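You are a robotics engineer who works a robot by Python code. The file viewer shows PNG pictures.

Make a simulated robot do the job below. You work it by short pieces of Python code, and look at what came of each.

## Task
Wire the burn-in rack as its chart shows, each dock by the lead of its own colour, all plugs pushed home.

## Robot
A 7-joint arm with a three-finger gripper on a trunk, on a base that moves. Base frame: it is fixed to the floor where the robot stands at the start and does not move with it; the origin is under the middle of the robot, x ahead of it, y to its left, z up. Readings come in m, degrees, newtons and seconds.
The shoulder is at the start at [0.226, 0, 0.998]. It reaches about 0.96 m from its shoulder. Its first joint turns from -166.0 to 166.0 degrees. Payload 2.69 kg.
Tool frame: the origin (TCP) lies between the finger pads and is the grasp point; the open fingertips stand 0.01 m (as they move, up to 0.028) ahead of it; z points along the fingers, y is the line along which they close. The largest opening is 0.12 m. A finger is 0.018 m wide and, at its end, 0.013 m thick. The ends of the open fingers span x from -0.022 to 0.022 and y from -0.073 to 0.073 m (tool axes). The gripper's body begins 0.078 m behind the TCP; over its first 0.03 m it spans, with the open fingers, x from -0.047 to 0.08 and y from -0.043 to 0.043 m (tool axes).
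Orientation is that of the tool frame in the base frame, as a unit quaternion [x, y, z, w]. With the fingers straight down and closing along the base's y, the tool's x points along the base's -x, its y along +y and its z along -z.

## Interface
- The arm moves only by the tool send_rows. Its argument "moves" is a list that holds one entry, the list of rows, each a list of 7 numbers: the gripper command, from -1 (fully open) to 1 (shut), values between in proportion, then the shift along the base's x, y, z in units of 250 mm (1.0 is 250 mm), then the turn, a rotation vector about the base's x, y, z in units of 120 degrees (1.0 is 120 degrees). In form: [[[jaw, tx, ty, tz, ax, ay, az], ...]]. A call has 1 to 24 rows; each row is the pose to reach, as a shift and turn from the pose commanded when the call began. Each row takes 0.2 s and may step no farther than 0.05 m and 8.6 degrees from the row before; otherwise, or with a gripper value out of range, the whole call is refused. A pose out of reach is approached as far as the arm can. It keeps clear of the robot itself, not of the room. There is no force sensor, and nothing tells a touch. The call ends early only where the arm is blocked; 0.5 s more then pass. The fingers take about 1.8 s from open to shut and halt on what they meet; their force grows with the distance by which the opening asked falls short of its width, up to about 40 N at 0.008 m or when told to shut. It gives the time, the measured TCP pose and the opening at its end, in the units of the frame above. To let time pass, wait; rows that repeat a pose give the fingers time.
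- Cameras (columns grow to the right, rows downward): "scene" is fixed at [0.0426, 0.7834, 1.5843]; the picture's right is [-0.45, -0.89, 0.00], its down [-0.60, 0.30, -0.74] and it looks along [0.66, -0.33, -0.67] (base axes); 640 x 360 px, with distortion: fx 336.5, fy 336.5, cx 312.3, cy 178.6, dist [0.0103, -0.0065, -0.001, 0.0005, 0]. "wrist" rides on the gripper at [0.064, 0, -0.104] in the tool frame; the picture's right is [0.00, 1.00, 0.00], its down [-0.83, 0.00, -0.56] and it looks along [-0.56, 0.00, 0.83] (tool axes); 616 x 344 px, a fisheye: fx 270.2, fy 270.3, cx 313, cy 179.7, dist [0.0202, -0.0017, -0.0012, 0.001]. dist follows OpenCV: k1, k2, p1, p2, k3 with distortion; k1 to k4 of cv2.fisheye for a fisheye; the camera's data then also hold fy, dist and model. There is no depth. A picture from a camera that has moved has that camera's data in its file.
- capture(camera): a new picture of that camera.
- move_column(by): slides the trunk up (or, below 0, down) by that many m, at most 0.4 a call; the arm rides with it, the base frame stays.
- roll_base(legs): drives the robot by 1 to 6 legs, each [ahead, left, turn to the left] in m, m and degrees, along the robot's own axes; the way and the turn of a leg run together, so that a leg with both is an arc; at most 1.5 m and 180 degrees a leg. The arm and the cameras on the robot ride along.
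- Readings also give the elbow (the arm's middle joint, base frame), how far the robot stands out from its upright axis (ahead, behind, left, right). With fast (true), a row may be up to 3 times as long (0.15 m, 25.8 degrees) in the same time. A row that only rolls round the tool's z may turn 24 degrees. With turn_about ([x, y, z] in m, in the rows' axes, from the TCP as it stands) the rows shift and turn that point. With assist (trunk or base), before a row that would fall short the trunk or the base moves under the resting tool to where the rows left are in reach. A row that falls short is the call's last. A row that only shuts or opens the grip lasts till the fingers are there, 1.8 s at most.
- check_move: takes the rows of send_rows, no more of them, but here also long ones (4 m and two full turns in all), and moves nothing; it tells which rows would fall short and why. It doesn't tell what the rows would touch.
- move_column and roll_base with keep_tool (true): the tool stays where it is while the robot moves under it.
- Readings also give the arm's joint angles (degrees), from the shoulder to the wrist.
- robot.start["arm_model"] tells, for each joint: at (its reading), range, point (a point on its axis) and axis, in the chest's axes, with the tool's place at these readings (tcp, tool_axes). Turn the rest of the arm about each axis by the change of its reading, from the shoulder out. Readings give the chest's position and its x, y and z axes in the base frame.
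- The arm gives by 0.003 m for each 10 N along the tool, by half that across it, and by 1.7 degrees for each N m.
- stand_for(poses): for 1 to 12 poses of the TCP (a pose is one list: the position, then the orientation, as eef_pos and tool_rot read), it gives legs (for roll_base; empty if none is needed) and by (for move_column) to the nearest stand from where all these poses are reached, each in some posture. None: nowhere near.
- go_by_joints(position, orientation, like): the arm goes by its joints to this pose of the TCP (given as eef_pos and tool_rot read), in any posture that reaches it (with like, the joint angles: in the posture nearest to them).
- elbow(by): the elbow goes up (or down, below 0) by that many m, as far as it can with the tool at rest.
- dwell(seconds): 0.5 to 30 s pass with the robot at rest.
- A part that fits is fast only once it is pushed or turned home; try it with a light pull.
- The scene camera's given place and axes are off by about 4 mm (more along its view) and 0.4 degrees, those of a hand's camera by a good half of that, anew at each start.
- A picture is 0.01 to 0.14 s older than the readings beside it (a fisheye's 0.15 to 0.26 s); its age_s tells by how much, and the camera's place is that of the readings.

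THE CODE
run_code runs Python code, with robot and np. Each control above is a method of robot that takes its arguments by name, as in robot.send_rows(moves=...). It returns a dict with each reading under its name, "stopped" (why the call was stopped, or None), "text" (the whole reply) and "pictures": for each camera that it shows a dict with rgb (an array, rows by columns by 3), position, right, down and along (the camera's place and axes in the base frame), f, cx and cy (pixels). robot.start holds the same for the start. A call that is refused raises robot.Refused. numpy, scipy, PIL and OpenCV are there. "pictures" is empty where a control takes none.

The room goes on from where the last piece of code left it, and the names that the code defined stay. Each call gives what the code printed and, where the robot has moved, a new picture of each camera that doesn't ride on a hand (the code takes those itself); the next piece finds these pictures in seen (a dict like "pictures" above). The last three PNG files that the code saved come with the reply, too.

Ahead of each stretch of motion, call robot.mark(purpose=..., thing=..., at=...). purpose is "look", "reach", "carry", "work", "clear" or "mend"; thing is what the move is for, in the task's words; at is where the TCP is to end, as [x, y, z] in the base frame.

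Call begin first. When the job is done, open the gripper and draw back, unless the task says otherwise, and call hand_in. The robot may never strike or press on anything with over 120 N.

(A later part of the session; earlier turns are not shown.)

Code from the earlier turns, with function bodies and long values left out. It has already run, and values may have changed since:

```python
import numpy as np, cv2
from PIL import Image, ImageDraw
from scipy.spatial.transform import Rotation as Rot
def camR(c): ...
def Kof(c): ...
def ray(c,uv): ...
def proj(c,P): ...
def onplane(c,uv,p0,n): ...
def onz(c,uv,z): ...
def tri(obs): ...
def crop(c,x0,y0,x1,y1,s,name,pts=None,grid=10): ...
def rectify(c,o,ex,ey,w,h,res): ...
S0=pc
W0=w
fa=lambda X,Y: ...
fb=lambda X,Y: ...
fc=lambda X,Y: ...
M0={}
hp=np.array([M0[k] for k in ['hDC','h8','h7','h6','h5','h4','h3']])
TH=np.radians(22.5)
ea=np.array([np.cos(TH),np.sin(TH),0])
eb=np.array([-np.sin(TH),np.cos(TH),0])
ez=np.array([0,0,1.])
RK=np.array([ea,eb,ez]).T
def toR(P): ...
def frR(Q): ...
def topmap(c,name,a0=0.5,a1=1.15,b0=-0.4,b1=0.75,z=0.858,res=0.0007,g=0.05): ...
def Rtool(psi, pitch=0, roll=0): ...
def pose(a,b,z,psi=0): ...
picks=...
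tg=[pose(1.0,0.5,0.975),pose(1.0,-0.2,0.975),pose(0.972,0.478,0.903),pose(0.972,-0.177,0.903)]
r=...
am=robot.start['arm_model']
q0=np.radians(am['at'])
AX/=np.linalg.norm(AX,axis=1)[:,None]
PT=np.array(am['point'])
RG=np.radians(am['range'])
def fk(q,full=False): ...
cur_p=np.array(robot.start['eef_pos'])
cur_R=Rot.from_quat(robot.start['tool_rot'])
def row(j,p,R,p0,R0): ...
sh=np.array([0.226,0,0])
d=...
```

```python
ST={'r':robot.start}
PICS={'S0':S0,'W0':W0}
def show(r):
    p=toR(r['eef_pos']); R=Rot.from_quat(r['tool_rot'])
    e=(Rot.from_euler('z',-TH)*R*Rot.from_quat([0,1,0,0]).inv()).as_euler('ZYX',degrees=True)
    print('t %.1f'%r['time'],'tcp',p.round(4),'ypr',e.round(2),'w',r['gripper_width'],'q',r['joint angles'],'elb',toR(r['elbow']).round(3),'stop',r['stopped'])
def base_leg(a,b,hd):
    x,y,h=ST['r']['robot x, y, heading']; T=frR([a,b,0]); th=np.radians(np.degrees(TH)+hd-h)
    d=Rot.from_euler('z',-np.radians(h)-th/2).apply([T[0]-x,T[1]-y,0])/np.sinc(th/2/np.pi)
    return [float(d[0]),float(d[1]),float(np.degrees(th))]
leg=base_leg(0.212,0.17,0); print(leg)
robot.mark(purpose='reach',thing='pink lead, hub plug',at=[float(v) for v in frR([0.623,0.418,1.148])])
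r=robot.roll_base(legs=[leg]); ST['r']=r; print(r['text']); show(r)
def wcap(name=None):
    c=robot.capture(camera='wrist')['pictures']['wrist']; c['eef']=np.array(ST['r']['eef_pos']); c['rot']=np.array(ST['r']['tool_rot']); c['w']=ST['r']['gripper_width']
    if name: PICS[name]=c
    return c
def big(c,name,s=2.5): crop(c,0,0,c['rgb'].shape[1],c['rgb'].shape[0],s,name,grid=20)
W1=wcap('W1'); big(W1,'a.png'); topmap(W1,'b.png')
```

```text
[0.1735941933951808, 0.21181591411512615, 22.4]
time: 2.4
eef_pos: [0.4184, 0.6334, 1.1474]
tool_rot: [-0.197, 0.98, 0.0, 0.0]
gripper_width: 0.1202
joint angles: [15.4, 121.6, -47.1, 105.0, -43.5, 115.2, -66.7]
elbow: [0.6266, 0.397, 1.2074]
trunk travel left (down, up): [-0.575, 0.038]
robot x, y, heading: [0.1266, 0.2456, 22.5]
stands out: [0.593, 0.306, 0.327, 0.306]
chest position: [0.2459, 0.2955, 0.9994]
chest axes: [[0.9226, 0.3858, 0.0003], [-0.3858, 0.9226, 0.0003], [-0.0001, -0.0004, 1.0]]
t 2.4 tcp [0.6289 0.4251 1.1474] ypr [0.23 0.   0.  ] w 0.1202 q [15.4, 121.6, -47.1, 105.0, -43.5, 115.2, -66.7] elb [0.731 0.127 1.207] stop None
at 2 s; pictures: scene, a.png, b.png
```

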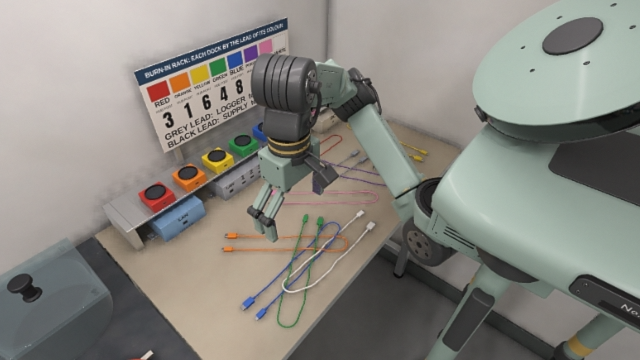

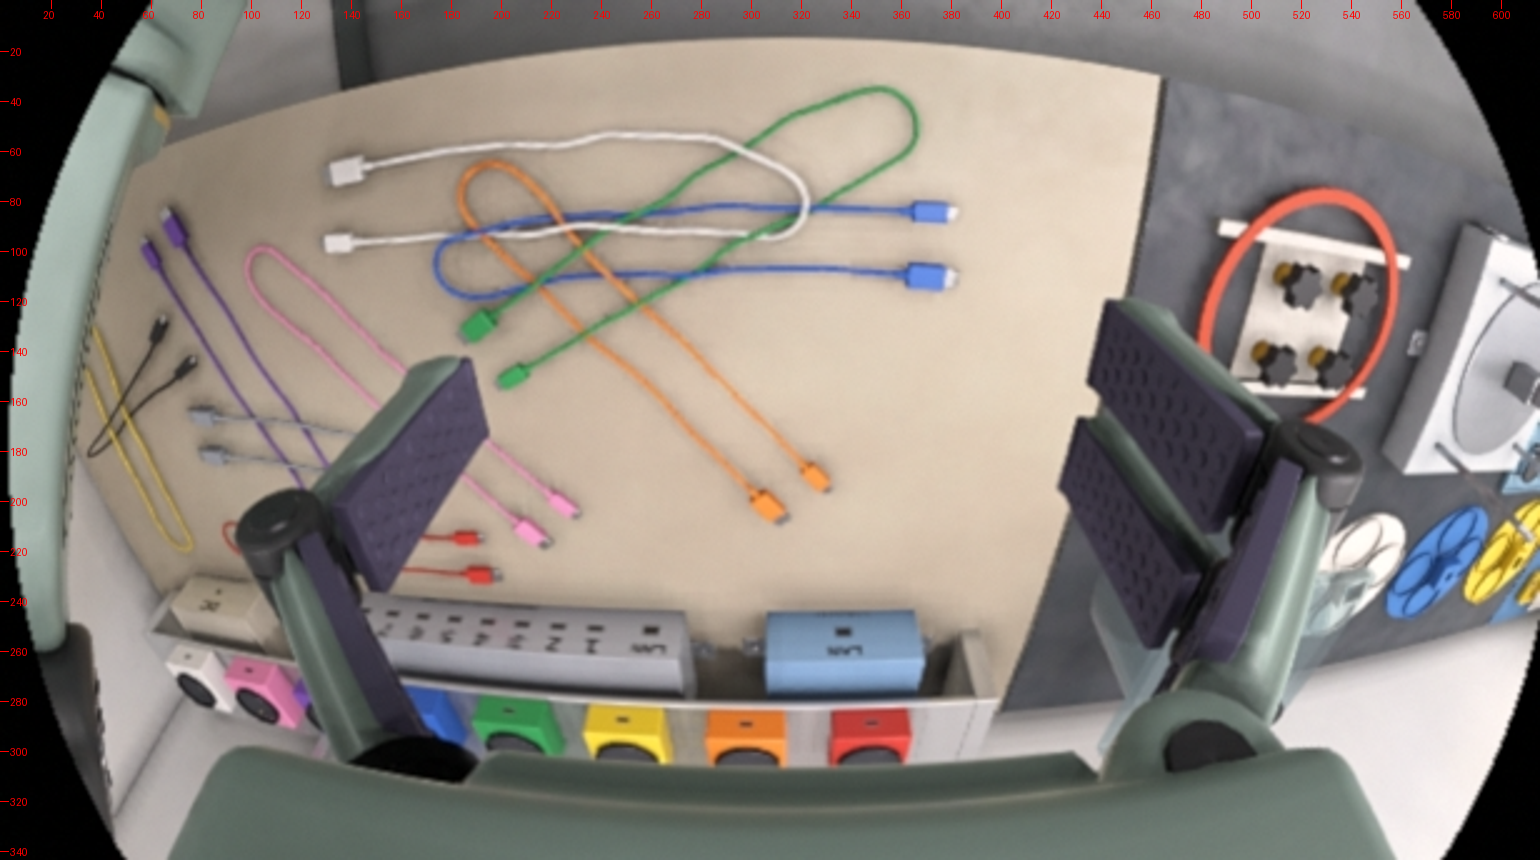

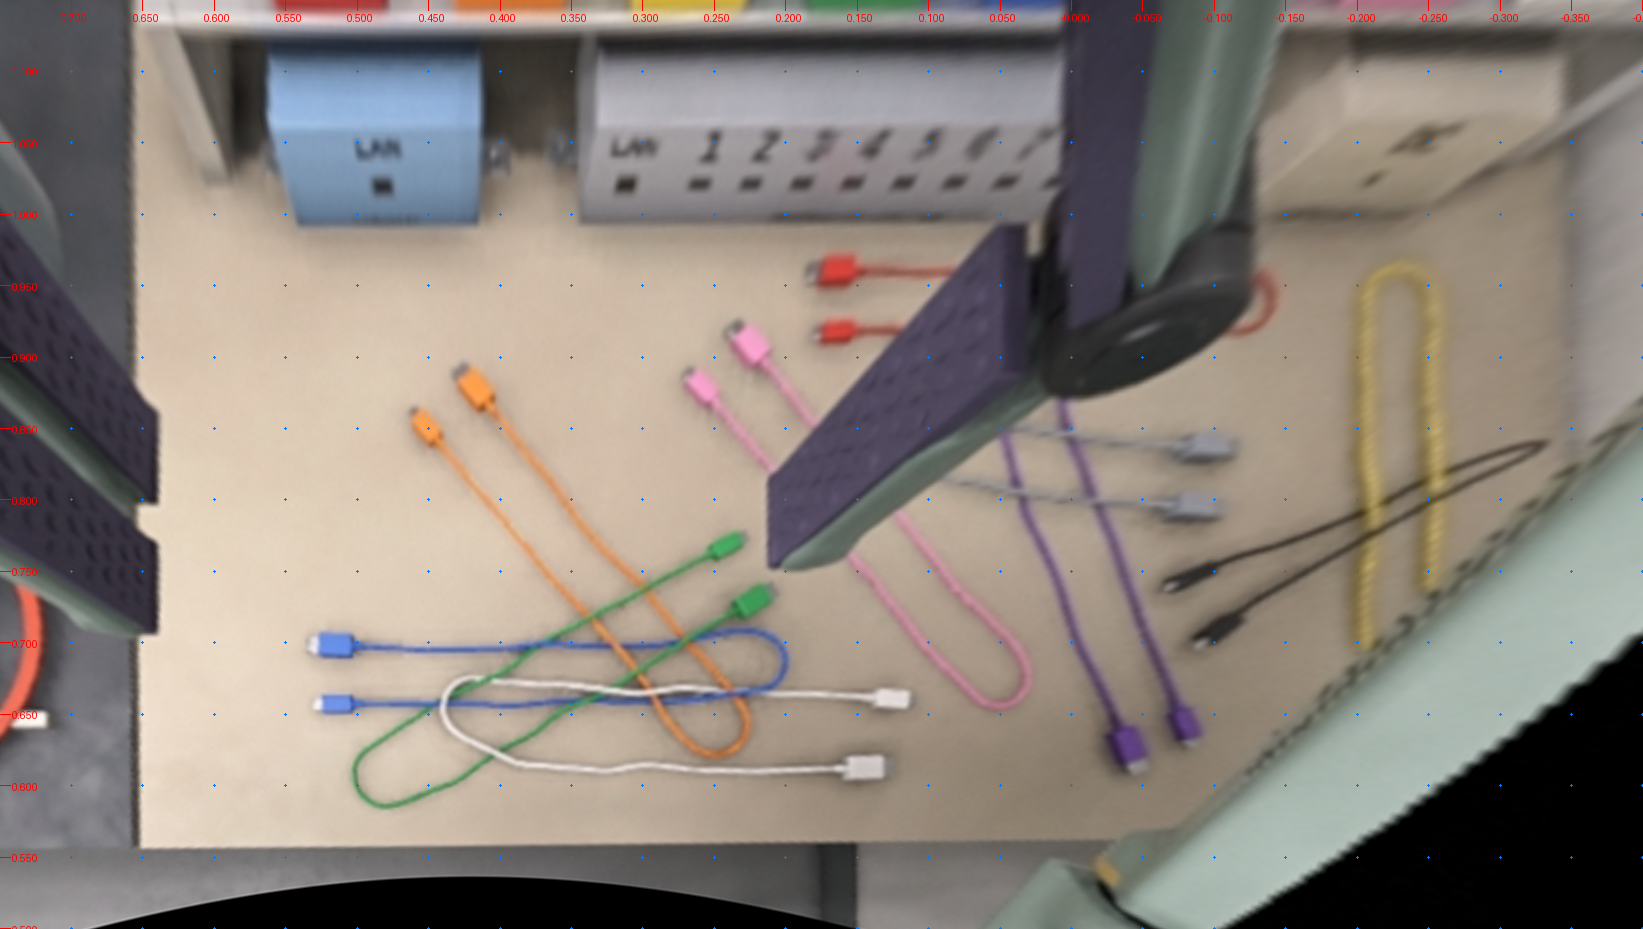

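```python
lib2=r'''
def jaw(w): return float(np.clip(1-2*w/0.12,-1,1))
CMD={'p':np.array(ST['r']['eef_pos']),'R':Rot.from_quat(ST['r']['tool_rot']),'j':-1.0,'psi':0.23}
LOG=[]
def plan(wps,v=0.04,wv=8.0,blend=0.04,ease=True):
    """wps: list of (a,b,z,psi[,pitch[,roll]]) in rack frame; returns list of 6-vectors"""
    e=(Rot.from_euler('z',-TH)*CMD['R']*Rot.from_quat([0,1,0,0]).inv()).as_euler('ZYX',degrees=True)
    psi=e[0]+360*np.round((CMD['psi']-e[0])/360)
    P=[np.r_[toR(CMD['p']),psi,-e[1],e[2]]]+[np.r_[w,np.zeros(6-len(w))] for w in wps]
    P=np.array(P,float)
    def dist(x,y): return max(np.linalg.norm(x[:3]-y[:3])/v,np.linalg.norm(x[3:]-y[3:])/wv)
    pts=[P[0]]
    for i in range(1,len(P)-1):
        l0=np.linalg.norm(P[i,:3]-P[i-1,:3]); l1=np.linalg.norm(P[i+1,:3]-P[i,:3])
        A=P[i]+(P[i-1]-P[i])*min(0.5,blend/max(l0,1e-6)); B=P[i]+(P[i+1]-P[i])*min(0.5,blend/max(l1,1e-6))
        for t in np.linspace(0,1,12): pts.append((1-t)**2*A+2*t*(1-t)*P[i]+t*t*B)
    pts.append(P[-1]); pts=np.array(pts)
    s=np.r_[0,np.cumsum([dist(pts[i],pts[i+1])+1e-9 for i in range(len(pts)-1)])]; L=s[-1]
    if ease and L>1.0:
        n=int(np.ceil(L+1.0)); wt=np.ones(n); wt[0]=0.55; wt[-1]=0.45
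    else:
        n=max(1,int(np.ceil(L))); wt=np.ones(n)
    u=np.cumsum(wt)/wt.sum()*L
    return np.array([np.interp(u,s,pts[:,k]) for k in range(6)]).T
def mkrows(path,js):
    return [row(j,frR(x[:3]),Rtool(x[3],x[4],x[5]),CMD['p'],CMD['R']) for x,j in zip(path,js)]
def check(wps,**kw):
    path=plan(wps,**kw)
    if len(path)>24: path=path[np.linspace(0,len(path)-1,24).round().astype(int)]
    return robot.check_move(moves=[mkrows(path,[CMD['j']]*len(path))])['text']
def run(path,js,quiet=False):
    n=len(path); k=int(np.ceil(n/24)); m=int(np.ceil(n/k))
    for i in range(0,n,m):
        pp=path[i:i+m]; jj=js[i:i+m]
        r=robot.send_rows(moves=[mkrows(pp,jj)]); ST['r']=r
        x=pp[-1]; CMD.update(p=frR(x[:3]),R=Rtool(x[3],x[4],x[5]),j=jj[-1],psi=x[3],x=np.array(x))
        LOG.append((np.array(x),r['eef_pos'],r['tool_rot'],r['joint angles'],r['stopped']))
        if r['stopped']:
            print('STOPPED',r['text']); CMD.update(p=np.array(r['eef_pos']),R=Rot.from_quat(r['tool_rot'])); break
    if not quiet: show(r)
    return r
def go(wps,w=None,j=None,wfrom=0.0,quiet=False,chk=True,**kw):
    if chk:
        t=check(wps,**kw)
        if 'every row is in reach' not in t: raise RuntimeError(t)
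    path=plan(wps,**kw); n=len(path)
    jt=jaw(w) if w is not None else (j if j is not None else CMD['j'])
    js=[jt if i>=wfrom*n else CMD['j'] for i in range(n)]
    return run(path,js,quiet)
def grip(w=None,j=None,n=1,quiet=False):
    jt=jaw(w) if w is not None else j
    r=robot.send_rows(moves=[[[float(jt),0,0,0,0,0,0]]*n]); ST['r']=r; CMD['j']=jt
    if not quiet: show(r)
    return r
def mark(p,thing,x): robot.mark(purpose=p,thing=thing,at=[round(float(v),4) for v in frR(x[:3])])
'''
open('lib2.py','w').write(lib2); exec(lib2)
mark('reach','pink lead, hub plug',[0.905,0.22,0.885])
go([(0.80,0.25,1.03,8)],w=0.036)
W2=wcap('W2'); big(W2,'a.png')
```

```text
t 4.5 tcp [0.8009 0.2536 1.0303] ypr [8.1  0.05 0.25] w 0.0358 q [51.6, 110.3, -59.2, 113.1, -57.6, 107.6, -115.5] elb [ 0.672 -0.06   1.137] stop None
at 4 s; pictures: scene, a.png
```

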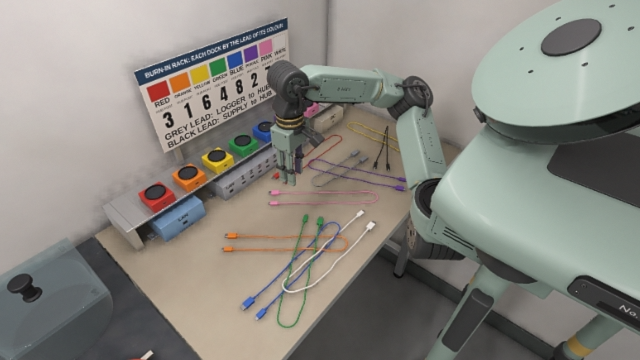

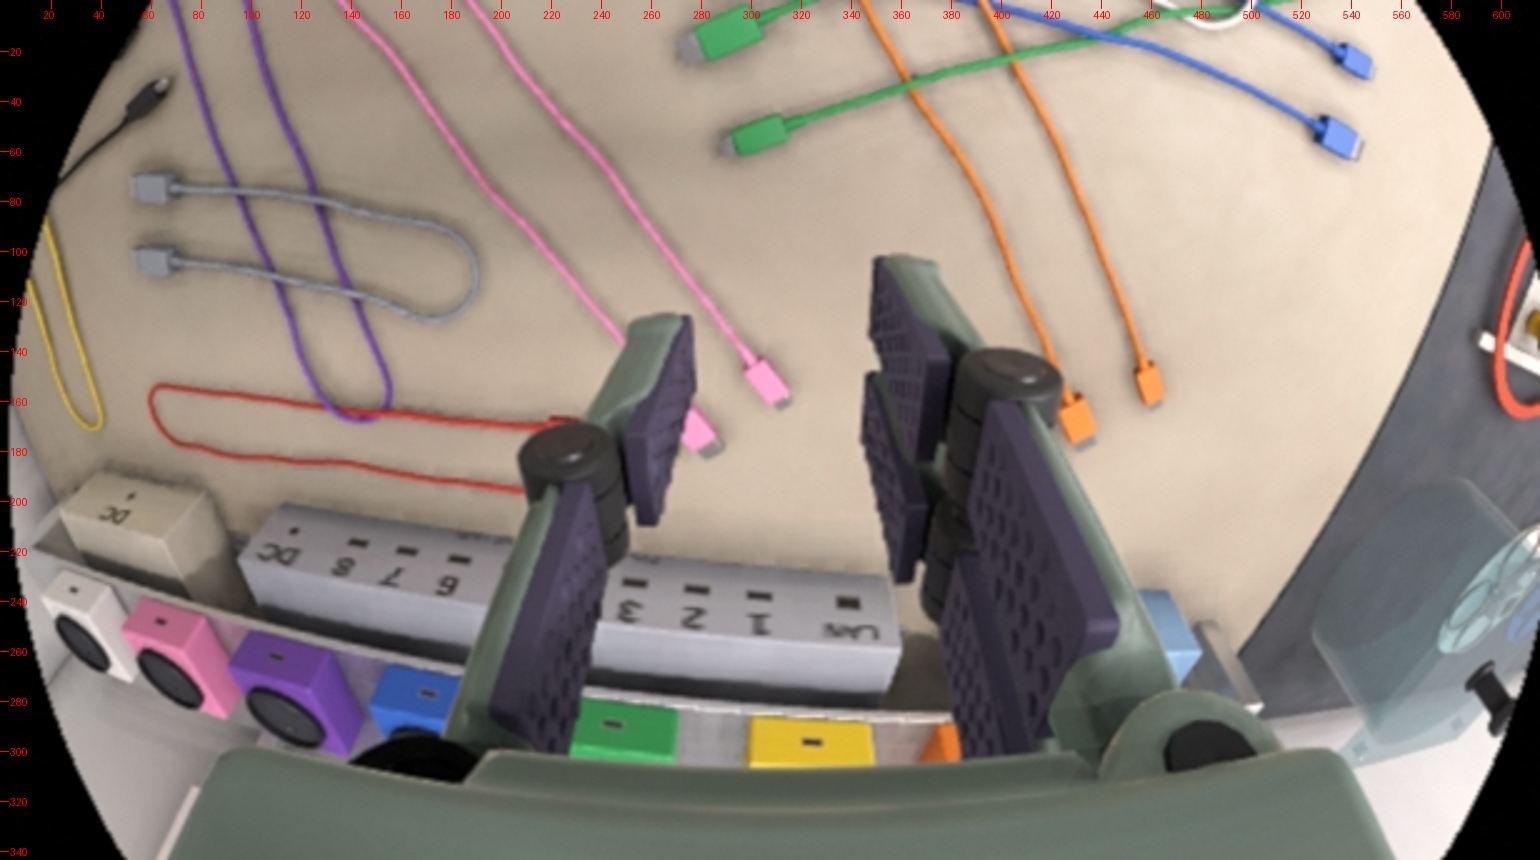

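```python
from scipy.optimize import least_squares
def chest(r=None):
    r=r or ST['r']; return np.array(r['chest position']),np.array(r['chest axes']).T
def fkw(q,ch=None):
    c,Rc=ch or chest(); p,R,pts,axs=fk(q,True); return c+Rc@p,Rc@R,pts@Rc.T+c
def ik(x,qi,ze=None,ch=None):
    p=frR(x[:3]); R=Rtool(*x[3:]).as_matrix()
    def f(q):
        pp,RR,pts=fkw(q,ch)
        return np.r_[(pp-p)*10,Rot.from_matrix(RR@R.T).as_rotvec(),(pts[3][2]-ze)*1 if ze else 0,(q-np.radians(qi))*1e-3]
    s=least_squares(f,np.radians(qi)); return np.degrees(s.x),np.linalg.norm(s.fun[:6]),toR(fkw(s.x,ch)[2][3])
qn=np.array(ST['r']['joint angles']); print(toR(fkw(np.radians(qn))[0]), ST['r']['chest position'])
qf=qn+[0,0,0,0,180,-2*qn[5],180]
T={'hubDC':(0.972,-0.0165,0.903,0),'sup':(0.972,-0.177,0.903,0),'log':(0.972,0.478,0.903,0),'dred':(1.0,0.5,0.975,0),'dpink':(1.0,-0.1,0.975,0),'p4':(0.972,0.167,0.903,0)}
T.update({k:(v[0],v[1],0.885,v[2]) for k,v in picks.items()})
for k,x in T.items():
    for ze in (1.05,1.12,1.19):
        q,e,el=ik(x,qf,ze); ok=np.all((q>np.degrees(RG[:,0]))&(q<np.degrees(RG[:,1])))
        print(k,ze,q.round(0),'%.3f'%e,el.round(2),'OK' if ok and e<0.01 else '--')
for t in np.linspace(0,1,9):
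    p,R,pts=fkw(np.radians(qn+(qf-qn)*t)); print(t,toR(p).round(3))
```

```text
[0.801228   0.2532567  1.03043878] [0.247, 0.2965, 0.9961]
hubDC 1.05 [  63.   97.  -77.   84.   96. -104.   23.] 0.000 [ 0.64 -0.12  1.05] OK
hubDC 1.12 [ 64. 110. -91.  84. 110. -91.  20.] 0.000 [ 0.62 -0.11  1.12] OK
hubDC 1.19 [  61.  124. -109.   84.  127.  -78.   13.] 0.000 [ 0.62 -0.07  1.19] --
sup 1.05 [  65.   97.  -78.   61.   91. -104.   -2.] 0.000 [ 0.62 -0.13  1.05] OK
sup 1.12 [  65.  111. -101.   61.  114.  -91.   -5.] 0.000 [ 0.62 -0.11  1.12] OK
sup 1.19 [  56.  127. -136.   61.  145.  -77.  -16.] 0.000 [ 0.63 -0.06  1.19] --
log 1.05 [   7.   97.  -78.   72.   93. -104.   66.] 0.000 [0.8  0.17 1.05] OK
log 1.12 [  8. 111. -96.  72. 112. -91.  63.] 0.000 [0.78 0.17 1.12] OK
log 1.19 [   2.  125. -120.   72.  134.  -78.   55.] 0.000 [0.75 0.2  1.19] --
dred 1.05 [  -7.   96.  -59.   52.   74. -118.   56.] 0.000 [0.79 0.25 1.05] --
dred 1.12 [  -2.  110.  -89.   52.  105. -103.   56.] 0.000 [0.78 0.23 1.12] OK
dred 1.19 [  -8.  126. -127.   52.  139.  -89.   47.] 0.000 [0.74 0.25 1.19] --
dpink 1.05 [  54.   96.  -62.   59.   80. -117.    4.] 0.000 [ 0.68 -0.09  1.05] --
dpink 1.12 [  58.  110.  -86.   59.  105. -103.    4.] 0.000 [ 0.65 -0.09  1.12] OK
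dpink 1.19 [  55.  125. -115.   59.  132.  -89.   -4.] 0.000 [ 0.64 -0.05  1.19] --
p4 1.05 [  48.   97.  -76.   92.   98. -103.   46.] 0.000 [ 0.71 -0.06  1.05] OK
p4 1.12 [ 50. 110. -88.  92. 110. -91.  43.] 0.000 [ 0.69 -0.06  1.12] OK
p4 1.19 [  49.  124. -102.   92.  124.  -79.   37.] 0.000 [ 0.67 -0.02  1.19] OK
redA 1.05 [  52.   97.  -79.   97.   99. -100.  -43.] 0.000 [ 0.69 -0.08  1.05] OK
redA 1.12 [ 53. 110. -90.  97. 110. -88. -47.] 0.000 [ 0.67 -0.07  1.12] OK
redA 1.19 [  51.  124. -103.   97.  123.  -76.  -53.] 0.000 [ 0.66 -0.04  1.19] OK
yA 1.05 [ 117.   97.  -76.  111.  102. -100. -183.] 0.000 [ 0.31 -0.15  1.05] --
yA 1.12 [ 119.  110.  -84.  111.  110.  -88. -187.] 0.000 [ 0.31 -0.13  1.12] --
yA 1.19 [ 119.  123.  -93.  111.  120.  -76. -193.] 0.000 [ 0.33 -0.1   1.19] --
yC 1.05 [ 115.   97.  -78.  103.  100. -100. -190.] 0.000 [ 0.32 -0.16  1.05] --
yC 1.12 [ 117.  110.  -87.  103.  110.  -88. -193.] 0.000 [ 0.32 -0.14  1.12] --
yC 1.19 [ 116.  123.  -98.  103.  122.  -76. -199.] 0.000 [ 0.34 -0.11  1.19] --
bA 1.05 [   8.   97.  -75.  118.  104. -100.   22.] 0.000 [0.8  0.16 1.05] OK
bA 1.12 [ 11. 109. -82. 118. 111. -88.  19.] 0.000 [0.78 0.15 1.12] OK
bA 1.19 [ 12. 122. -89. 118. 120. -76.  13.] 0.000 [0.75 0.15 1.19] OK
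bC 1.05 [   6.   97.  -73.  123.  105. -100.   29.] 0.000 [0.8  0.18 1.05] OK
bC 1.12 [  9. 109. -80. 123. 112. -88.  25.] 0.000 [0.78 0.16 1.12] OK
bC 1.19 [ 11. 122. -86. 123. 120. -76.  20.] 0.000 [0.75 0.16 1.19] OK
puA 1.05 [119.  96. -68. 139. 111. -99. 183.] 0.000 [ 0.3  -0.15  1.05] --
puA 1.12 [124. 108. -71. 139. 116. -88. 178.] 0.000 [ 0.28 -0.12  1.12] --
puA 1.19 [128. 121. -75. 139. 122. -76. 172.] 0.000 [ 0.28 -0.08  1.19] OK
puC 1.05 [ 118.   97.  -70.  133.  108. -100.  177.] 0.000 [ 0.3  -0.15  1.05] --
puC 1.12 [122. 109. -75. 133. 114. -88. 173.] 0.000 [ 0.29 -0.12  1.12] --
puC 1.19 [125. 122. -80. 133. 120. -76. 167.] 0.000 [ 0.3  -0.09  1.19] OK
wA 1.05 [ 89.  95. -55. 157. 125. -98. 163.] 0.000 [ 0.48 -0.18  1.05] --
wA 1.12 [ 97. 107. -56. 157. 128. -87. 154.] 0.000 [ 0.43 -0.16  1.12] --
wA 1.19 [106. 119. -55. 157. 132. -75. 145.] 0.000 [ 0.39 -0.12  1.19] --
wC 1.05 [ 88.  96. -61. 150. 118. -99. 156.] 0.000 [ 0.48 -0.18  1.05] --
wC 1.12 [ 94. 108. -64. 150. 121. -87. 149.] 0.000 [ 0.45 -0.16  1.12] --
wC 1.19 [101. 120. -65. 150. 126. -76. 141.] 0.000 [ 0.42 -0.12  1.19] --
g 1.05 [  88.   97.  -77.  106.  101. -100.  116.] 0.000 [ 0.49 -0.17  1.05] OK
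g 1.12 [ 89. 110. -86. 106. 110. -88. 112.] 0.000 [ 0.48 -0.16  1.12] OK
g 1.19 [ 89. 123. -96. 106. 121. -76. 106.] 0.000 [ 0.48 -0.12  1.19] OK
k 1.05 [ 102.   97.  -75.  119.  104. -100.  -91.] 0.000 [ 0.4  -0.18  1.05] OK
k 1.12 [105. 109. -81. 119. 111. -88. -95.] 0.000 [ 0.39 -0.16  1.12] OK
k 1.19 [ 106.  122.  -89.  119.  120.  -76. -101.] 0.000 [ 0.39 -0.12  1.19] OK
oA 1.05 [  24.   97.  -78.  103.  100. -100.   43.] 0.000 [0.78 0.07 1.05] OK
oA 1.12 [ 26. 110. -87. 103. 110. -88.  40.] 0.000 [0.76 0.07 1.12] OK
oA 1.19 [ 25. 123. -98. 103. 122. -76.  34.] 0.000 [0.73 0.08 1.19] OK
gA 1.05 [ 61.  96. -67. 140. 112. -99. 142.] 0.000 [ 0.64 -0.12  1.05] OK
gA 1.12 [ 66. 108. -71. 140. 116. -88. 137.] 0.000 [ 0.61 -0.11  1.12] OK
gA 1.19 [ 70. 121. -74. 140. 122. -76. 130.] 0.000 [ 0.58 -0.09  1.19] OK
0.0 [0.801 0.253 1.03 ]
0.125 [0.747 0.376 1.073]
0.25 [0.725 0.458 1.181]
0.375 [0.771 0.484 1.292]
0.5 [0.869 0.466 1.338]
0.625 [0.959 0.425 1.291]
0.75 [0.982 0.378 1.18 ]
0.875 [0.916 0.323 1.073]
1.0 [0.801 0.253 1.03 ]
at 4 s; pictures: none, as the robot has not moved
```

```python
x=(0.86,0.185,1.0,38)
q,e,el=ik(x,qf,1.13); print(q,e,el)
for t in np.linspace(0,1,9):
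    p,R,pts=fkw(np.radians(qn+(q-qn)*t)); print(t,toR(p).round(3))
try:
    r=robot.go_by_joints(position=[float(v) for v in frR(x[:3])],orientation=[float(v) for v in Rtool(x[3]).as_quat()],like=[float(v) for v in q])
    ST['r']=r; print(r['text']); show(r)
    CMD.update(p=frR(x[:3]),R=Rtool(x[3]),psi=x[3])
    W3=wcap('W3'); big(W3,'a.png')
except robot.Refused as e: print('refused',e)
```

```text
[  58.27120536  109.61896434  -66.90820534  107.62880103  116.49578241
 -104.51251254   19.05293473] 9.361634123213083e-07 [ 0.64610364 -0.08687655  1.12999839]
0.0 [0.801 0.253 1.03 ]
0.125 [0.758 0.368 1.069]
0.25 [0.753 0.445 1.17 ]
0.375 [0.815 0.464 1.275]
0.5 [0.924 0.428 1.318]
0.625 [1.02  0.363 1.269]
0.75 [1.046 0.294 1.157]
0.875 [0.982 0.237 1.047]
1.0 [0.86  0.185 1.   ]
time: 10.7
eef_pos: [0.7228, 0.501, 1.0008]
tool_rot: [-0.505, 0.863, -0.001, -0.002]
gripper_width: 0.0358
joint angles: [59.4, 112.5, -69.3, 107.7, 118.3, -101.4, 17.4]
elbow: [0.6209, 0.1649, 1.1488]
trunk travel left (down, up): [-0.575, 0.038]
robot x, y, heading: [0.1268, 0.2461, 22.5]
stands out: [0.696, 0.306, 0.306, 0.336]
chest position: [0.2463, 0.2964, 1.0005]
chest axes: [[0.9225, 0.3861, 0.0], [-0.3861, 0.9225, 0.0001], [0.0001, -0.0001, 1.0]]
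t 10.7 tcp [0.8595 0.1863 1.0008] ypr [3.817e+01 2.600e-01 2.000e-02] w 0.0358 q [59.4, 112.5, -69.3, 107.7, 118.3, -101.4, 17.4] elb [ 0.637 -0.085  1.149] stop None
at 11 s; pictures: scene, a.png
```

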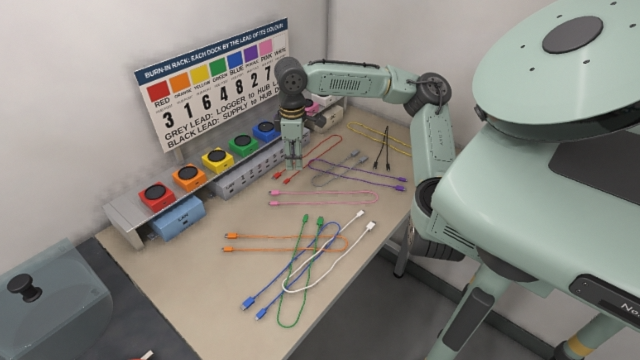

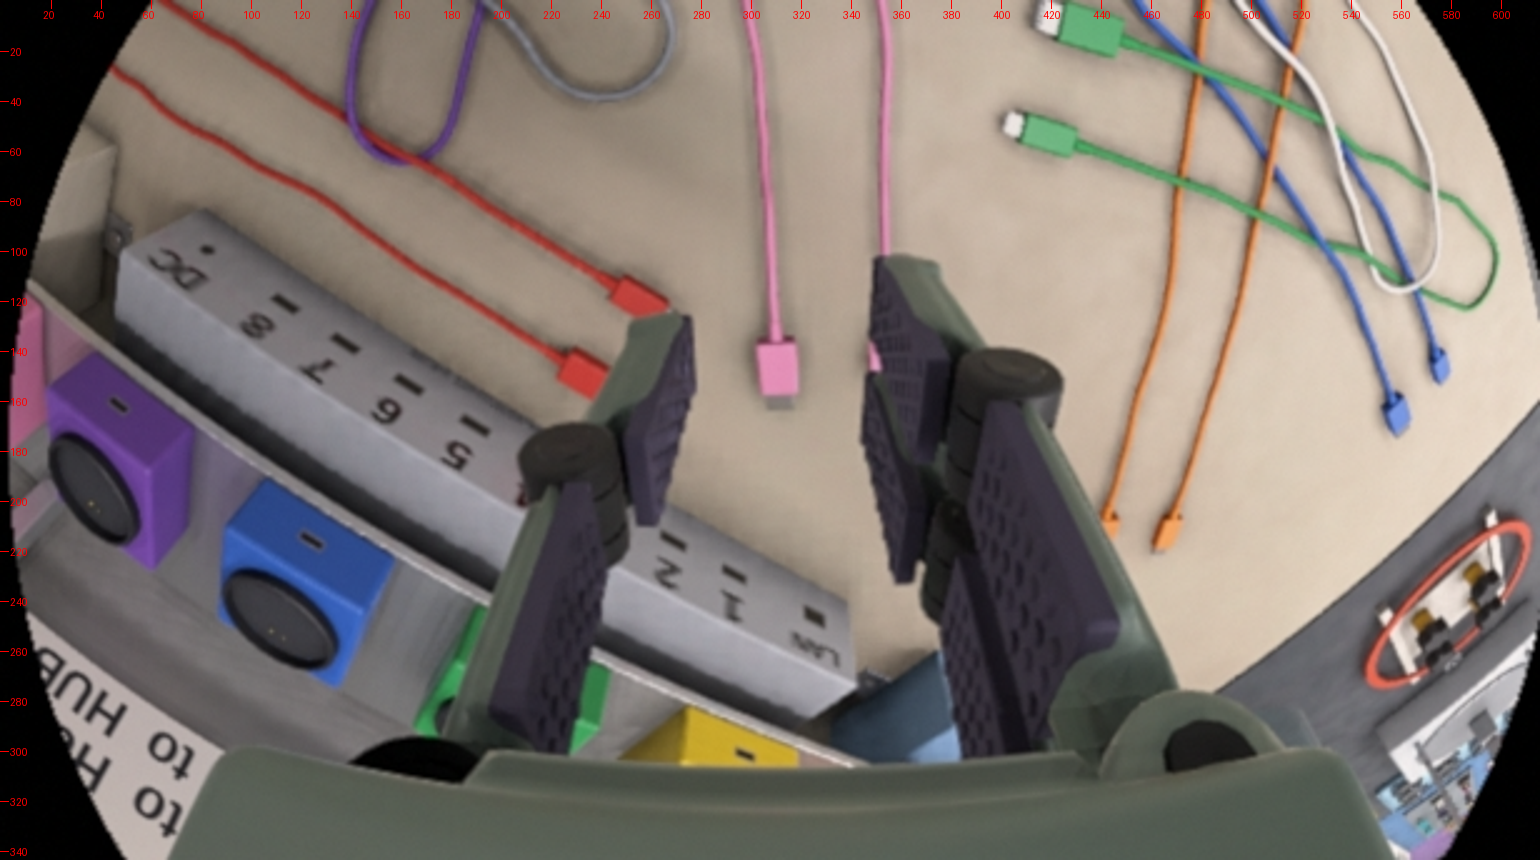

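```python
np.set_printoptions(suppress=True,linewidth=160)
PICS['W0'].update(eef=np.array(robot.start['eef_pos']),rot=np.array(robot.start['tool_rot']),w=0.1202)
for k in ['W0','W1','W2','W3']:
    c=PICS[k]; R=Rot.from_quat(c['rot']).as_matrix()
    print(k,(R.T@(c['position']-c['eef'])).round(4),(R.T@camR(c)).T.round(4).tolist())
PORT={'hLAN':[0.995,0.318,0.879],'hDC':[0.995,-0.0165,0.879],'sDC':[0.995,-0.177,0.879],'lLAN':[0.995,0.479,0.879]}
for i in range(1,9): PORT['h%d'%i]=[0.995,0.2692-0.0339*(i-1),0.879]
COL=['red','orange','yellow','green','blue','purple','pink','white']
for i,cn in enumerate(COL): PORT[cn]=[1.025,0.499-0.1*i,0.9485]
def patch(c,P,hw=0.016,hh=0.012,res=0.0002):
    return rectify(c,frR([P[0],P[1]+hw,P[2]+hh]),-eb,-ez,2*hw,2*hh,res)
def sheet(tiles,labels,name,ncol=10):
    h,w=tiles[0].shape[:2]; nr=int(np.ceil(len(tiles)/ncol)); im=Image.new('RGB',(ncol*(w+2),nr*(h+2))); d=ImageDraw.Draw(im)
    for i,(t,l) in enumerate(zip(tiles,labels)):
        im.paste(Image.fromarray(t),((i%ncol)*(w+2),(i//ncol)*(h+2))); d.text(((i%ncol)*(w+2)+2,(i//ncol)*(h+2)),l,fill=(255,255,0))
    im.save(name)
tl=[];lb=[]
for k in ['W0','W1','W2','W3']:
    for n,P in PORT.items(): tl.append(patch(PICS[k],P)); lb.append(k+' '+n)
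sheet(tl,lb,'a.png')
crop(W3,240,90,400,240,8,'b.png')
```

```text
W0 [ 0.0643 -0.0002 -0.1026] [[0.0033, 1.0, 0.0001], [-0.8325, 0.0028, -0.554], [-0.554, 0.0017, 0.8325]]
W1 [ 0.0642  0.001  -0.1039] [[0.0031, 1.0001, -0.001], [-0.8315, 0.0019, -0.5554], [-0.5554, 0.0026, 0.8316]]
W2 [ 0.0641  0.0004 -0.1031] [[0.0062, 1.0, 0.001], [-0.8318, 0.0057, -0.5551], [-0.555, 0.0027, 0.8318]]
W3 [ 0.0625 -0.0001 -0.1013] [[0.0037, 1.0, 0.0007], [-0.8297, 0.0035, -0.5582], [-0.5582, 0.0016, 0.8297]]
at 11 s; pictures: a.png, b.png
```

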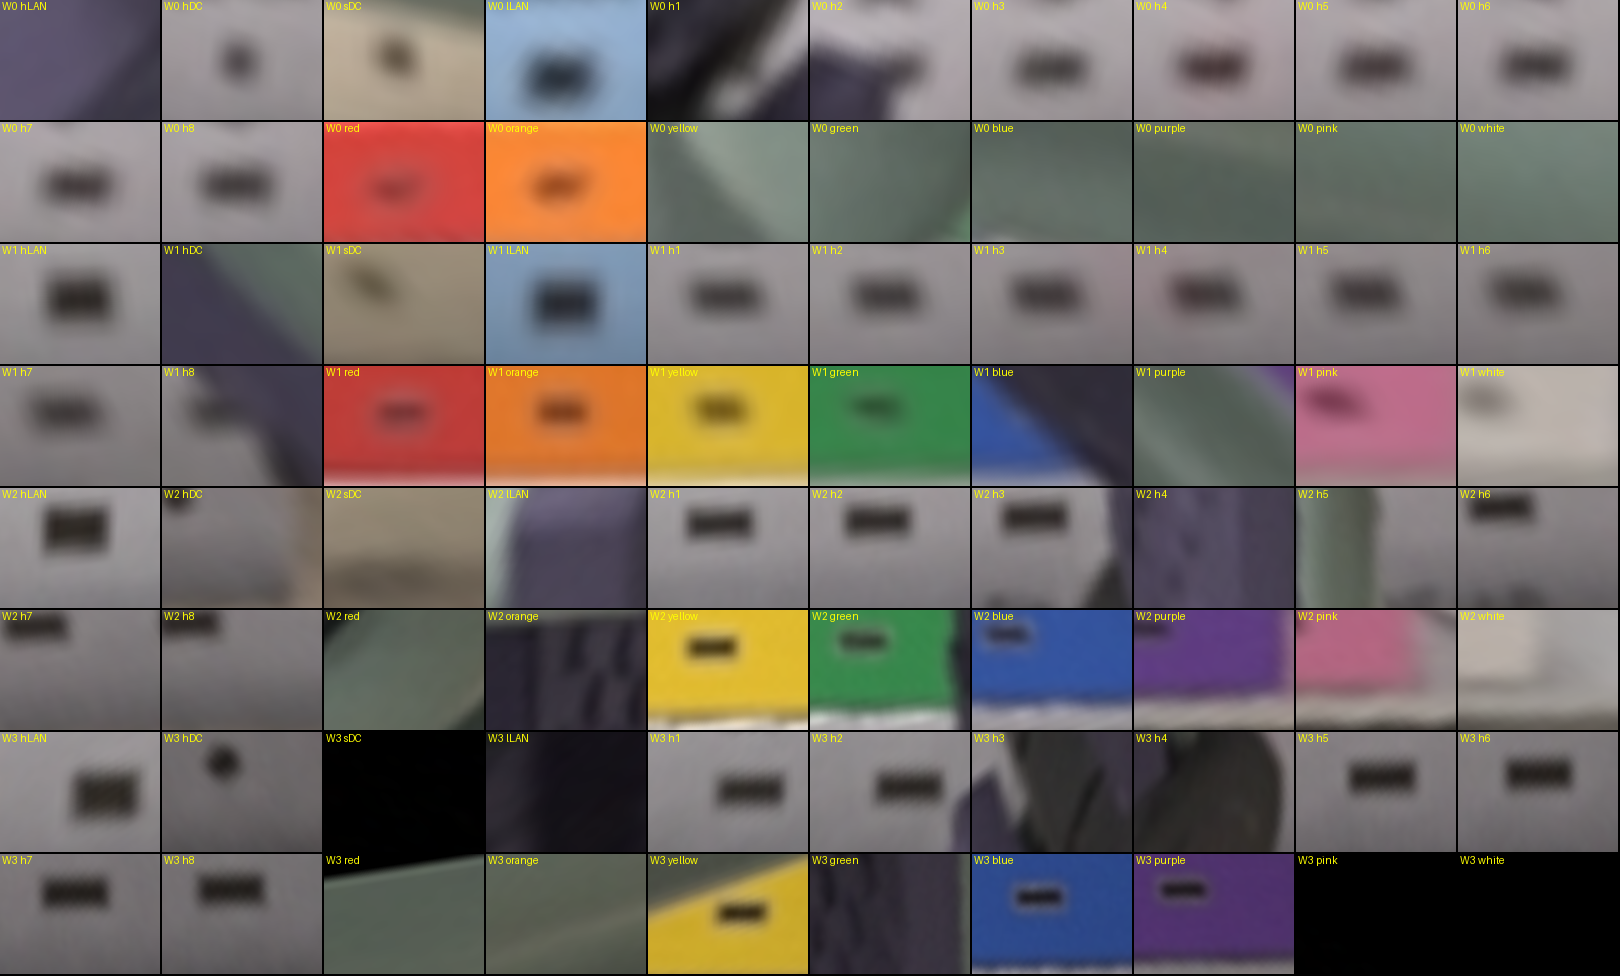

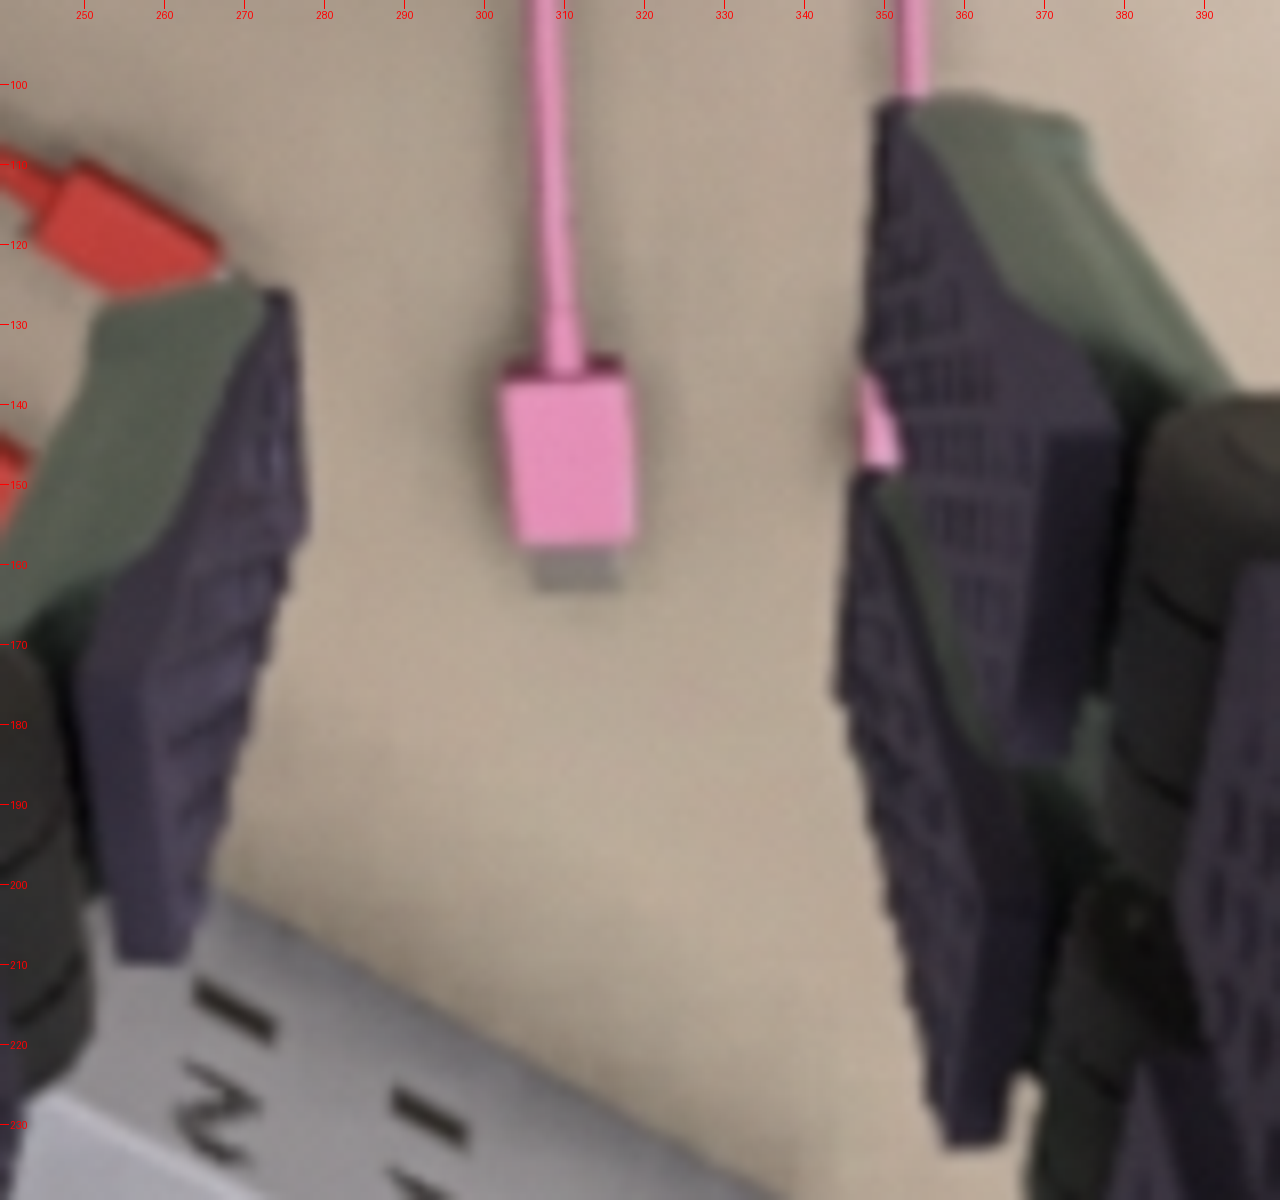

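```python
from scipy import ndimage as ndi
def blob(c,P,hw=0.016,hh=0.012,res=0.0002,guess=(0,0),it=2):
    P=np.array(P,float)+[0,guess[0],guess[1]]
    for _ in range(it):
        t=patch(c,P,hw,hh,res).astype(float); g=t@np.array([0.299,0.587,0.114]); g=ndi.gaussian_filter(g,1.0)
        H,W=g.shape; yy,xx=np.mgrid[:H,:W]
        win=(abs(yy-H/2)<0.0075/res)&(abs(xx-W/2)<0.011/res)
        bg=np.median(g[win]) if True else 0; bg=np.percentile(g[win],70); mn=g[win].min()
        m=g<(bg+mn)/2; lab,n=ndi.label(m)
        iy,ix=np.unravel_index(np.argmin(np.where(win,g,1e9)),g.shape); L=lab==lab[iy,ix]
        Ld=ndi.binary_dilation(L,iterations=4); wgt=np.clip((bg-g)/(bg-mn)*2-0.5,0,1)*Ld
        cy=(wgt*yy).sum()/wgt.sum(); cx=(wgt*xx).sum()/wgt.sum()
        sw=np.sqrt(12*(wgt*(xx-cx)**2).sum()/wgt.sum())*res; shh=np.sqrt(12*(wgt*(yy-cy)**2).sum()/wgt.sum())*res
        P=np.array([P[0],P[1]+hw-(cx+.5)*res,P[2]+hh-(cy+.5)*res])
    return proj(c,frR(P))[0],P,(sw,shh,bg-mn)
vis={'W0':['hDC','sDC','lLAN','h3','h4','h5','h6','h7','h8','red','orange'],
'W1':['hLAN','sDC','lLAN','h1','h2','h3','h4','h5','h6','h7','red','orange','yellow','green','pink','white'],
'W2':['hLAN','hDC','sDC','h1','h2','h3','h6','h7','h8','yellow','green','blue','purple','pink','white'],
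'W3':['hLAN','hDC','h1','h2','h5','h6','h7','h8','yellow','blue','purple']}
man2={'hDC':(294,531),'sDC':(131,496),'h8':(358,542),'h7':(407,551),'h6':(460,559),'purple':(277,657),'pink':(161,621),'white':(73,590)}
OBS={}
for k,ns in vis.items():
    for n in ns:
        P=np.array(PORT[n])
        if k=='W2' and n in man2: P=toR(onplane(PICS[k],np.array(man2[n])/2.5-.5,frR(P),ea)[0])
        if k=='W1' and n in('white','pink'): P=P+[0,0.009,0.003]
        uv,Q,sz=blob(PICS[k],P); OBS[k,n]=uv; print(k,n,uv.round(1),Q.round(4),np.round(sz,4))
```

```text
W0 hDC [360.8 289.8] [ 0.995  -0.016   0.8784] [ 0.0063  0.0067 72.2466]
W0 sDC [301.9 303.3] [ 0.995  -0.1756  0.8794] [ 0.0065  0.0066 77.0866]
W0 lLAN [538.8 224.5] [0.995  0.4802 0.8752] [ 0.0109  0.0075 97.6397]
W0 h3 [445.  263.9] [0.995  0.2014 0.877 ] [ 0.012   0.0062 81.8416]
W0 h4 [432.1 268.4] [0.995  0.1674 0.8774] [ 0.0117  0.0061 86.7088]
W0 h5 [419.1 272.7] [0.995  0.1338 0.8774] [ 0.0118  0.0062 79.9195]
W0 h6 [406.  276.9] [0.995  0.1001 0.8777] [ 0.0118  0.006  84.851 ]
W0 h7 [392.7 281. ] [0.995  0.066  0.8781] [ 0.0117  0.0061 84.3209]
W0 h8 [379.7 284.7] [0.995  0.0327 0.8782] [ 0.0122  0.0062 80.4125]
W0 red [556.8 248.2] [1.025  0.501  0.9469] [ 0.0072  0.0041 23.7191]
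W0 orange [526.3 263.8] [1.025  0.4005 0.9476] [ 0.0088  0.0052 62.2152]
W1 hLAN [260.  251.6] [0.995  0.318  0.8798] [ 0.0114  0.0076 91.3859]
W1 sDC [ 87.  236.2] [ 0.995  -0.1707  0.8826] [ 0.008   0.0067 42.6398]
W1 lLAN [336.9 252.3] [0.995  0.4791 0.8789] [ 0.0114  0.0077 85.4973]
W1 h1 [237.7 250.8] [0.995  0.2695 0.8802] [ 0.0123  0.006  75.6018]
W1 h2 [222.8 250. ] [0.995  0.2358 0.8804] [ 0.0118  0.0063 72.9787]
W1 h3 [208.4 249.2] [0.995  0.2023 0.8806] [ 0.012   0.0064 66.6368]
W1 h4 [194.7 248.2] [0.995  0.1691 0.8808] [ 0.012   0.0065 66.439 ]
W1 h5 [181.4 247.2] [0.995  0.1355 0.881 ] [ 0.0118  0.0065 65.4736]
W1 h6 [168.8 246.1] [0.995  0.1022 0.8812] [ 0.0115  0.0064 64.0589]
W1 h7 [156.7 244.9] [0.995  0.0686 0.8814] [ 0.0117  0.0062 63.3713]
W1 red [348.3 288.7] [1.025  0.4994 0.951 ] [ 0.0081  0.0035 25.2894]
W1 orange [298.  289.2] [1.025  0.3997 0.9513] [ 0.0088  0.0047 61.8656]
W1 yellow [248.6 287.4] [1.025  0.3004 0.9517] [ 0.0089  0.0053 83.4427]
W1 green [202.9 283.8] [1.025  0.2014 0.9522] [ 0.0082  0.0041 32.9601]
W1 pink [ 99.1 267.6] [ 1.025  -0.0924  0.9533] [ 0.0096  0.0056 53.0902]
W1 white [ 74.7 262.2] [ 1.025  -0.19    0.9538] [ 0.0093  0.0064 52.4223]
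W2 hLAN [338.9 240.7] [0.995  0.3189 0.8827] [  0.0122   0.008  107.0992]
W2 hDC [117.2 212. ] [ 0.995  -0.0033  0.8893] [ 0.0054  0.0053 77.7037]
W2 sDC [ 52.1 198. ] [ 0.995  -0.1532  0.8922] [ 0.0065  0.0058 71.6853]
W2 h1 [303.3 237.9] [0.995  0.2708 0.8837] [  0.0127   0.0053 103.6592]
W2 h2 [278.4 235.4] [0.995  0.2378 0.8843] [  0.0124   0.0055 100.198 ]
W2 h3 [253.4 232.7] [0.995  0.2048 0.885 ] [ 0.0124  0.0056 96.8725]
W2 h6 [183.3 223.3] [0.995  0.107  0.8871] [ 0.0121  0.0053 92.6835]
W2 h7 [162.3 220. ] [0.995  0.0747 0.8876] [ 0.0121  0.0055 83.8852]
W2 h8 [142.8 216.7] [0.995  0.0427 0.8883] [ 0.012   0.0053 81.1012]
W2 yellow [324.4 296.4] [1.025  0.3021 0.953 ] [  0.0091   0.0037 123.9591]
W2 green [244.7 289.2] [1.025  0.2044 0.9542] [ 0.0081  0.003  47.5931]
W2 blue [170.7 276.9] [1.025  0.1079 0.9555] [ 0.0067  0.0024 30.1374]
W2 purple [110.1 262.3] [1.025  0.0126 0.9568] [ 0.0083  0.003  29.7796]
W2 pink [ 63.9 248.2] [ 1.025  -0.0811  0.9582] [ 0.008   0.004  79.9344]
W2 white [ 29.  235.5] [ 1.025  -0.174   0.9594] [  0.0084   0.0044 101.69  ]
W3 hLAN [325.3 246.2] [0.995  0.3128 0.8782] [ 0.0121  0.0082 91.4712]
W3 hDC [82.5 99.5] [ 0.995  -0.0128  0.8848] [ 0.0055  0.0055 76.8977]
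W3 h1 [293.2 229.2] [0.995  0.2646 0.8792] [ 0.0126  0.0055 90.9305]
W3 h2 [268.8 215.9] [0.995  0.2314 0.8798] [ 0.0126  0.0054 91.4474]
W3 h5 [189.6 169.8] [0.995  0.1323 0.8818] [ 0.0127  0.0054 88.7361]
W3 h6 [163.1 153.4] [0.995  0.0995 0.8825] [ 0.0126  0.0056 87.1983]
W3 h7 [137.6 137. ] [0.995  0.0667 0.8831] [ 0.0127  0.0055 82.5952]
W3 h8 [113.7 121.1] [0.995  0.034  0.8838] [ 0.0126  0.0055 79.8276]
W3 yellow [297.6 301.5] [1.025  0.2962 0.9487] [  0.009    0.0035 121.3507]
W3 blue [124.  215.7] [1.025  0.1014 0.9518] [ 0.0079  0.0021 43.3024]
W3 purple [ 46.9 161.5] [1.025  0.005  0.9533] [ 0.0078  0.0022 37.6951]
at 11 s; pictures: none, as the robot has not moved
```

```python
lib3=r'''
# rack model in the working frame (TH): parameters
RN=['yaw','aH','zH','b1','pH','bLAN','zLAN','bDC','zDC','aL','bL','aS','bS','aD','zD','bD','pD']
RP=dict(yaw=0,aH=0.995,zH=0.879,b1=0.269,pH=0.034,bLAN=0.318,zLAN=0,bDC=-0.0165,zDC=0,aL=0,bL=0.479,aS=0,bS=-0.177,aD=1.025,zD=0.9485,bD=0.499,pD=0.1)
def ports(m):
    D={'hLAN':[m['aH'],m['bLAN'],m['zH']+m['zLAN']],'hDC':[m['aH'],m['bDC'],m['zH']+m['zDC']],'lLAN':[m['aH']+m['aL'],m['bL'],m['zH']+m['zLAN']],'sDC':[m['aH']+m['aS'],m['bS'],m['zH']+m['zDC']]}
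    for i in range(8):
        D['h%d'%(i+1)]=[m['aH'],m['b1']-m['pH']*i,m['zH']]; D[COL[i]]=[m['aD'],m['bD']-m['pD']*i,m['zD']]
    Rz=Rot.from_euler('z',m['yaw']).as_matrix(); c=np.array([1.0,0.15,0])
    return {k:Rz@(np.array(v)-c)+c for k,v in D.items()}
def adj(c,d):
    """camera shifted by d[:3] and turned by d[3:] in its own axes"""
    R=camR(c); U,_,Vt=np.linalg.svd(R); R=U@Vt
    R2=R@Rot.from_rotvec(d[3:]).as_matrix(); o=dict(c); o.update(position=np.array(c['position'])+R@d[:3],right=R2[:,0],down=R2[:,1],along=R2[:,2]); return o
def BA(views,sp=0.0006,sr=0.0015,spx=0.2,verbose=True):
    keys={k:[n for (kk,n) in OBS if kk==k] for k in views}
    x0=np.r_[[RP[n] for n in RN],np.zeros(6),np.zeros(6*len(views))]; nr=len(RN)
    def f(x):
        m=dict(zip(RN,x[:nr])); D=ports(m); he=x[nr:nr+6]; res=[]
        for i,k in enumerate(views):
            d=x[nr+6+6*i:nr+12+6*i]; c=adj(PICS[k],he+d)
            res.append(((proj(c,frR([D[n] for n in keys[k]]))-np.array([OBS[k,n] for n in keys[k]]))/spx).ravel())
        for i,k in enumerate(views):
            d=x[nr+6+6*i:nr+12+6*i]; res.append(np.r_[d[:3]/sp,d[3:]/sr])
        res.append(np.r_[he[:3]/0.0025,he[3:]/0.0045,m['aL']/0.002,m['aS']/0.002,m['zLAN']/0.002,m['zDC']/0.002])
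        return np.concatenate(res)
    s=least_squares(f,x0,x_scale=1e-3,loss='soft_l1',f_scale=2); x=s.x
    m=dict(zip(RN,x[:nr])); he=x[nr:nr+6]; sd=np.sqrt(np.diag(np.linalg.inv(s.jac.T@s.jac)))
    dv={k:x[nr+6+6*i:nr+12+6*i] for i,k in enumerate(views)}
    if verbose:
        print({k:round(float(v),4) for k,v in m.items()},'yaw deg',np.degrees(m['yaw'])); print('sd mm',(sd[:nr]*1e3).round(1))
        print('he mm',(he[:3]*1e3).round(2),'deg',np.degrees(he[3:]).round(2),'sd',(sd[nr:nr+3]*1e3).round(2),np.degrees(sd[nr+3:nr+6]).round(2))
        i0=0
        for k in views:
            n=2*len(keys[k]); print(k,'rms px %.2f'%(spx*np.sqrt(np.mean(s.fun[i0:i0+n]**2))),(dv[k][:3]*1e3).round(1),np.degrees(dv[k][3:]).round(2)); i0+=n
    return m,he,dv
'''
open('lib3.py','w').write(lib3); exec(lib3)
m,HE,dv=BA(['W0','W1','W2','W3'])
m,HE,dv=BA(['W0','W1','W2','W3'],sp=0.00005,sr=0.0001)
```

```text
{'yaw': 0.0118, 'aH': 1.0036, 'zH': 0.8756, 'b1': 0.2697, 'pH': 0.0341, 'bLAN': 0.3189, 'zLAN': -0.0001, 'bDC': -0.0187, 'zDC': -0.0001, 'aL': 0.0002, 'bL': 0.4817, 'aS': 0.0003, 'bS': -0.1815, 'aD': 1.0337, 'zD': 0.9482, 'bD': 0.5018, 'pD': 0.1005} yaw deg 0.6778506686607857
sd mm [3.1 1.7 2.7 1.7 0.1 1.6 0.3 2.2 0.3 0.6 1.5 0.5 2.6 1.6 2.7 1.5 0.3]
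he mm [-0.19 -0.35 -0.24] deg [-0.21  0.04  0.04] sd [1.52 1.78 2.21] [0.12 0.09 0.14]
W0 rms px 0.06 [-0.2  0.3  0.1] [-0.06 -0.01  0.02]
W1 rms px 0.07 [ 0.7 -0.2  0.7] [ 0.07  0.08 -0.25]
W2 rms px 0.08 [-0.3 -0.9 -0.3] [ 0.17 -0.15  0.33]
W3 rms px 0.09 [-0.2  0.7 -0.5] [-0.38  0.06 -0.03]
{'yaw': 0.0161, 'aH': 1.0084, 'zH': 0.8748, 'b1': 0.2674, 'pH': 0.034, 'bLAN': 0.3164, 'zLAN': 0.0004, 'bDC': -0.0202, 'zDC': -0.0006, 'aL': 0.0017, 'bL': 0.4801, 'aS': 0.0005, 'bS': -0.1818, 'aD': 1.0382, 'zD': 0.9476, 'bD': 0.498, 'pD': 0.0998} yaw deg 0.9247190653459139
sd mm [1.3 0.5 3.  0.7 0.1 0.8 0.4 1.1 0.4 1.  0.9 1.  1.8 0.7 2.9 0.7 0.2]
he mm [-7.28  4.09  1.63] deg [-0.11  0.53 -0.03] sd [0.73 1.78 2.44] [0.06 0.09 0.05]
W0 rms px 0.58 [-0.  0.  0.] [-0.01 -0.    0.  ]
W1 rms px 0.57 [ 0.1 -0.   0. ] [ 0.    0.13 -0.01]
W2 rms px 0.38 [-0.1 -2.9 -0. ] [ 0.01 -0.02  0.01]
W3 rms px 0.21 [ 0.   0.1 -0. ] [-0.01 -0.   -0.  ]
at 11 s; pictures: none, as the robot has not moved
```

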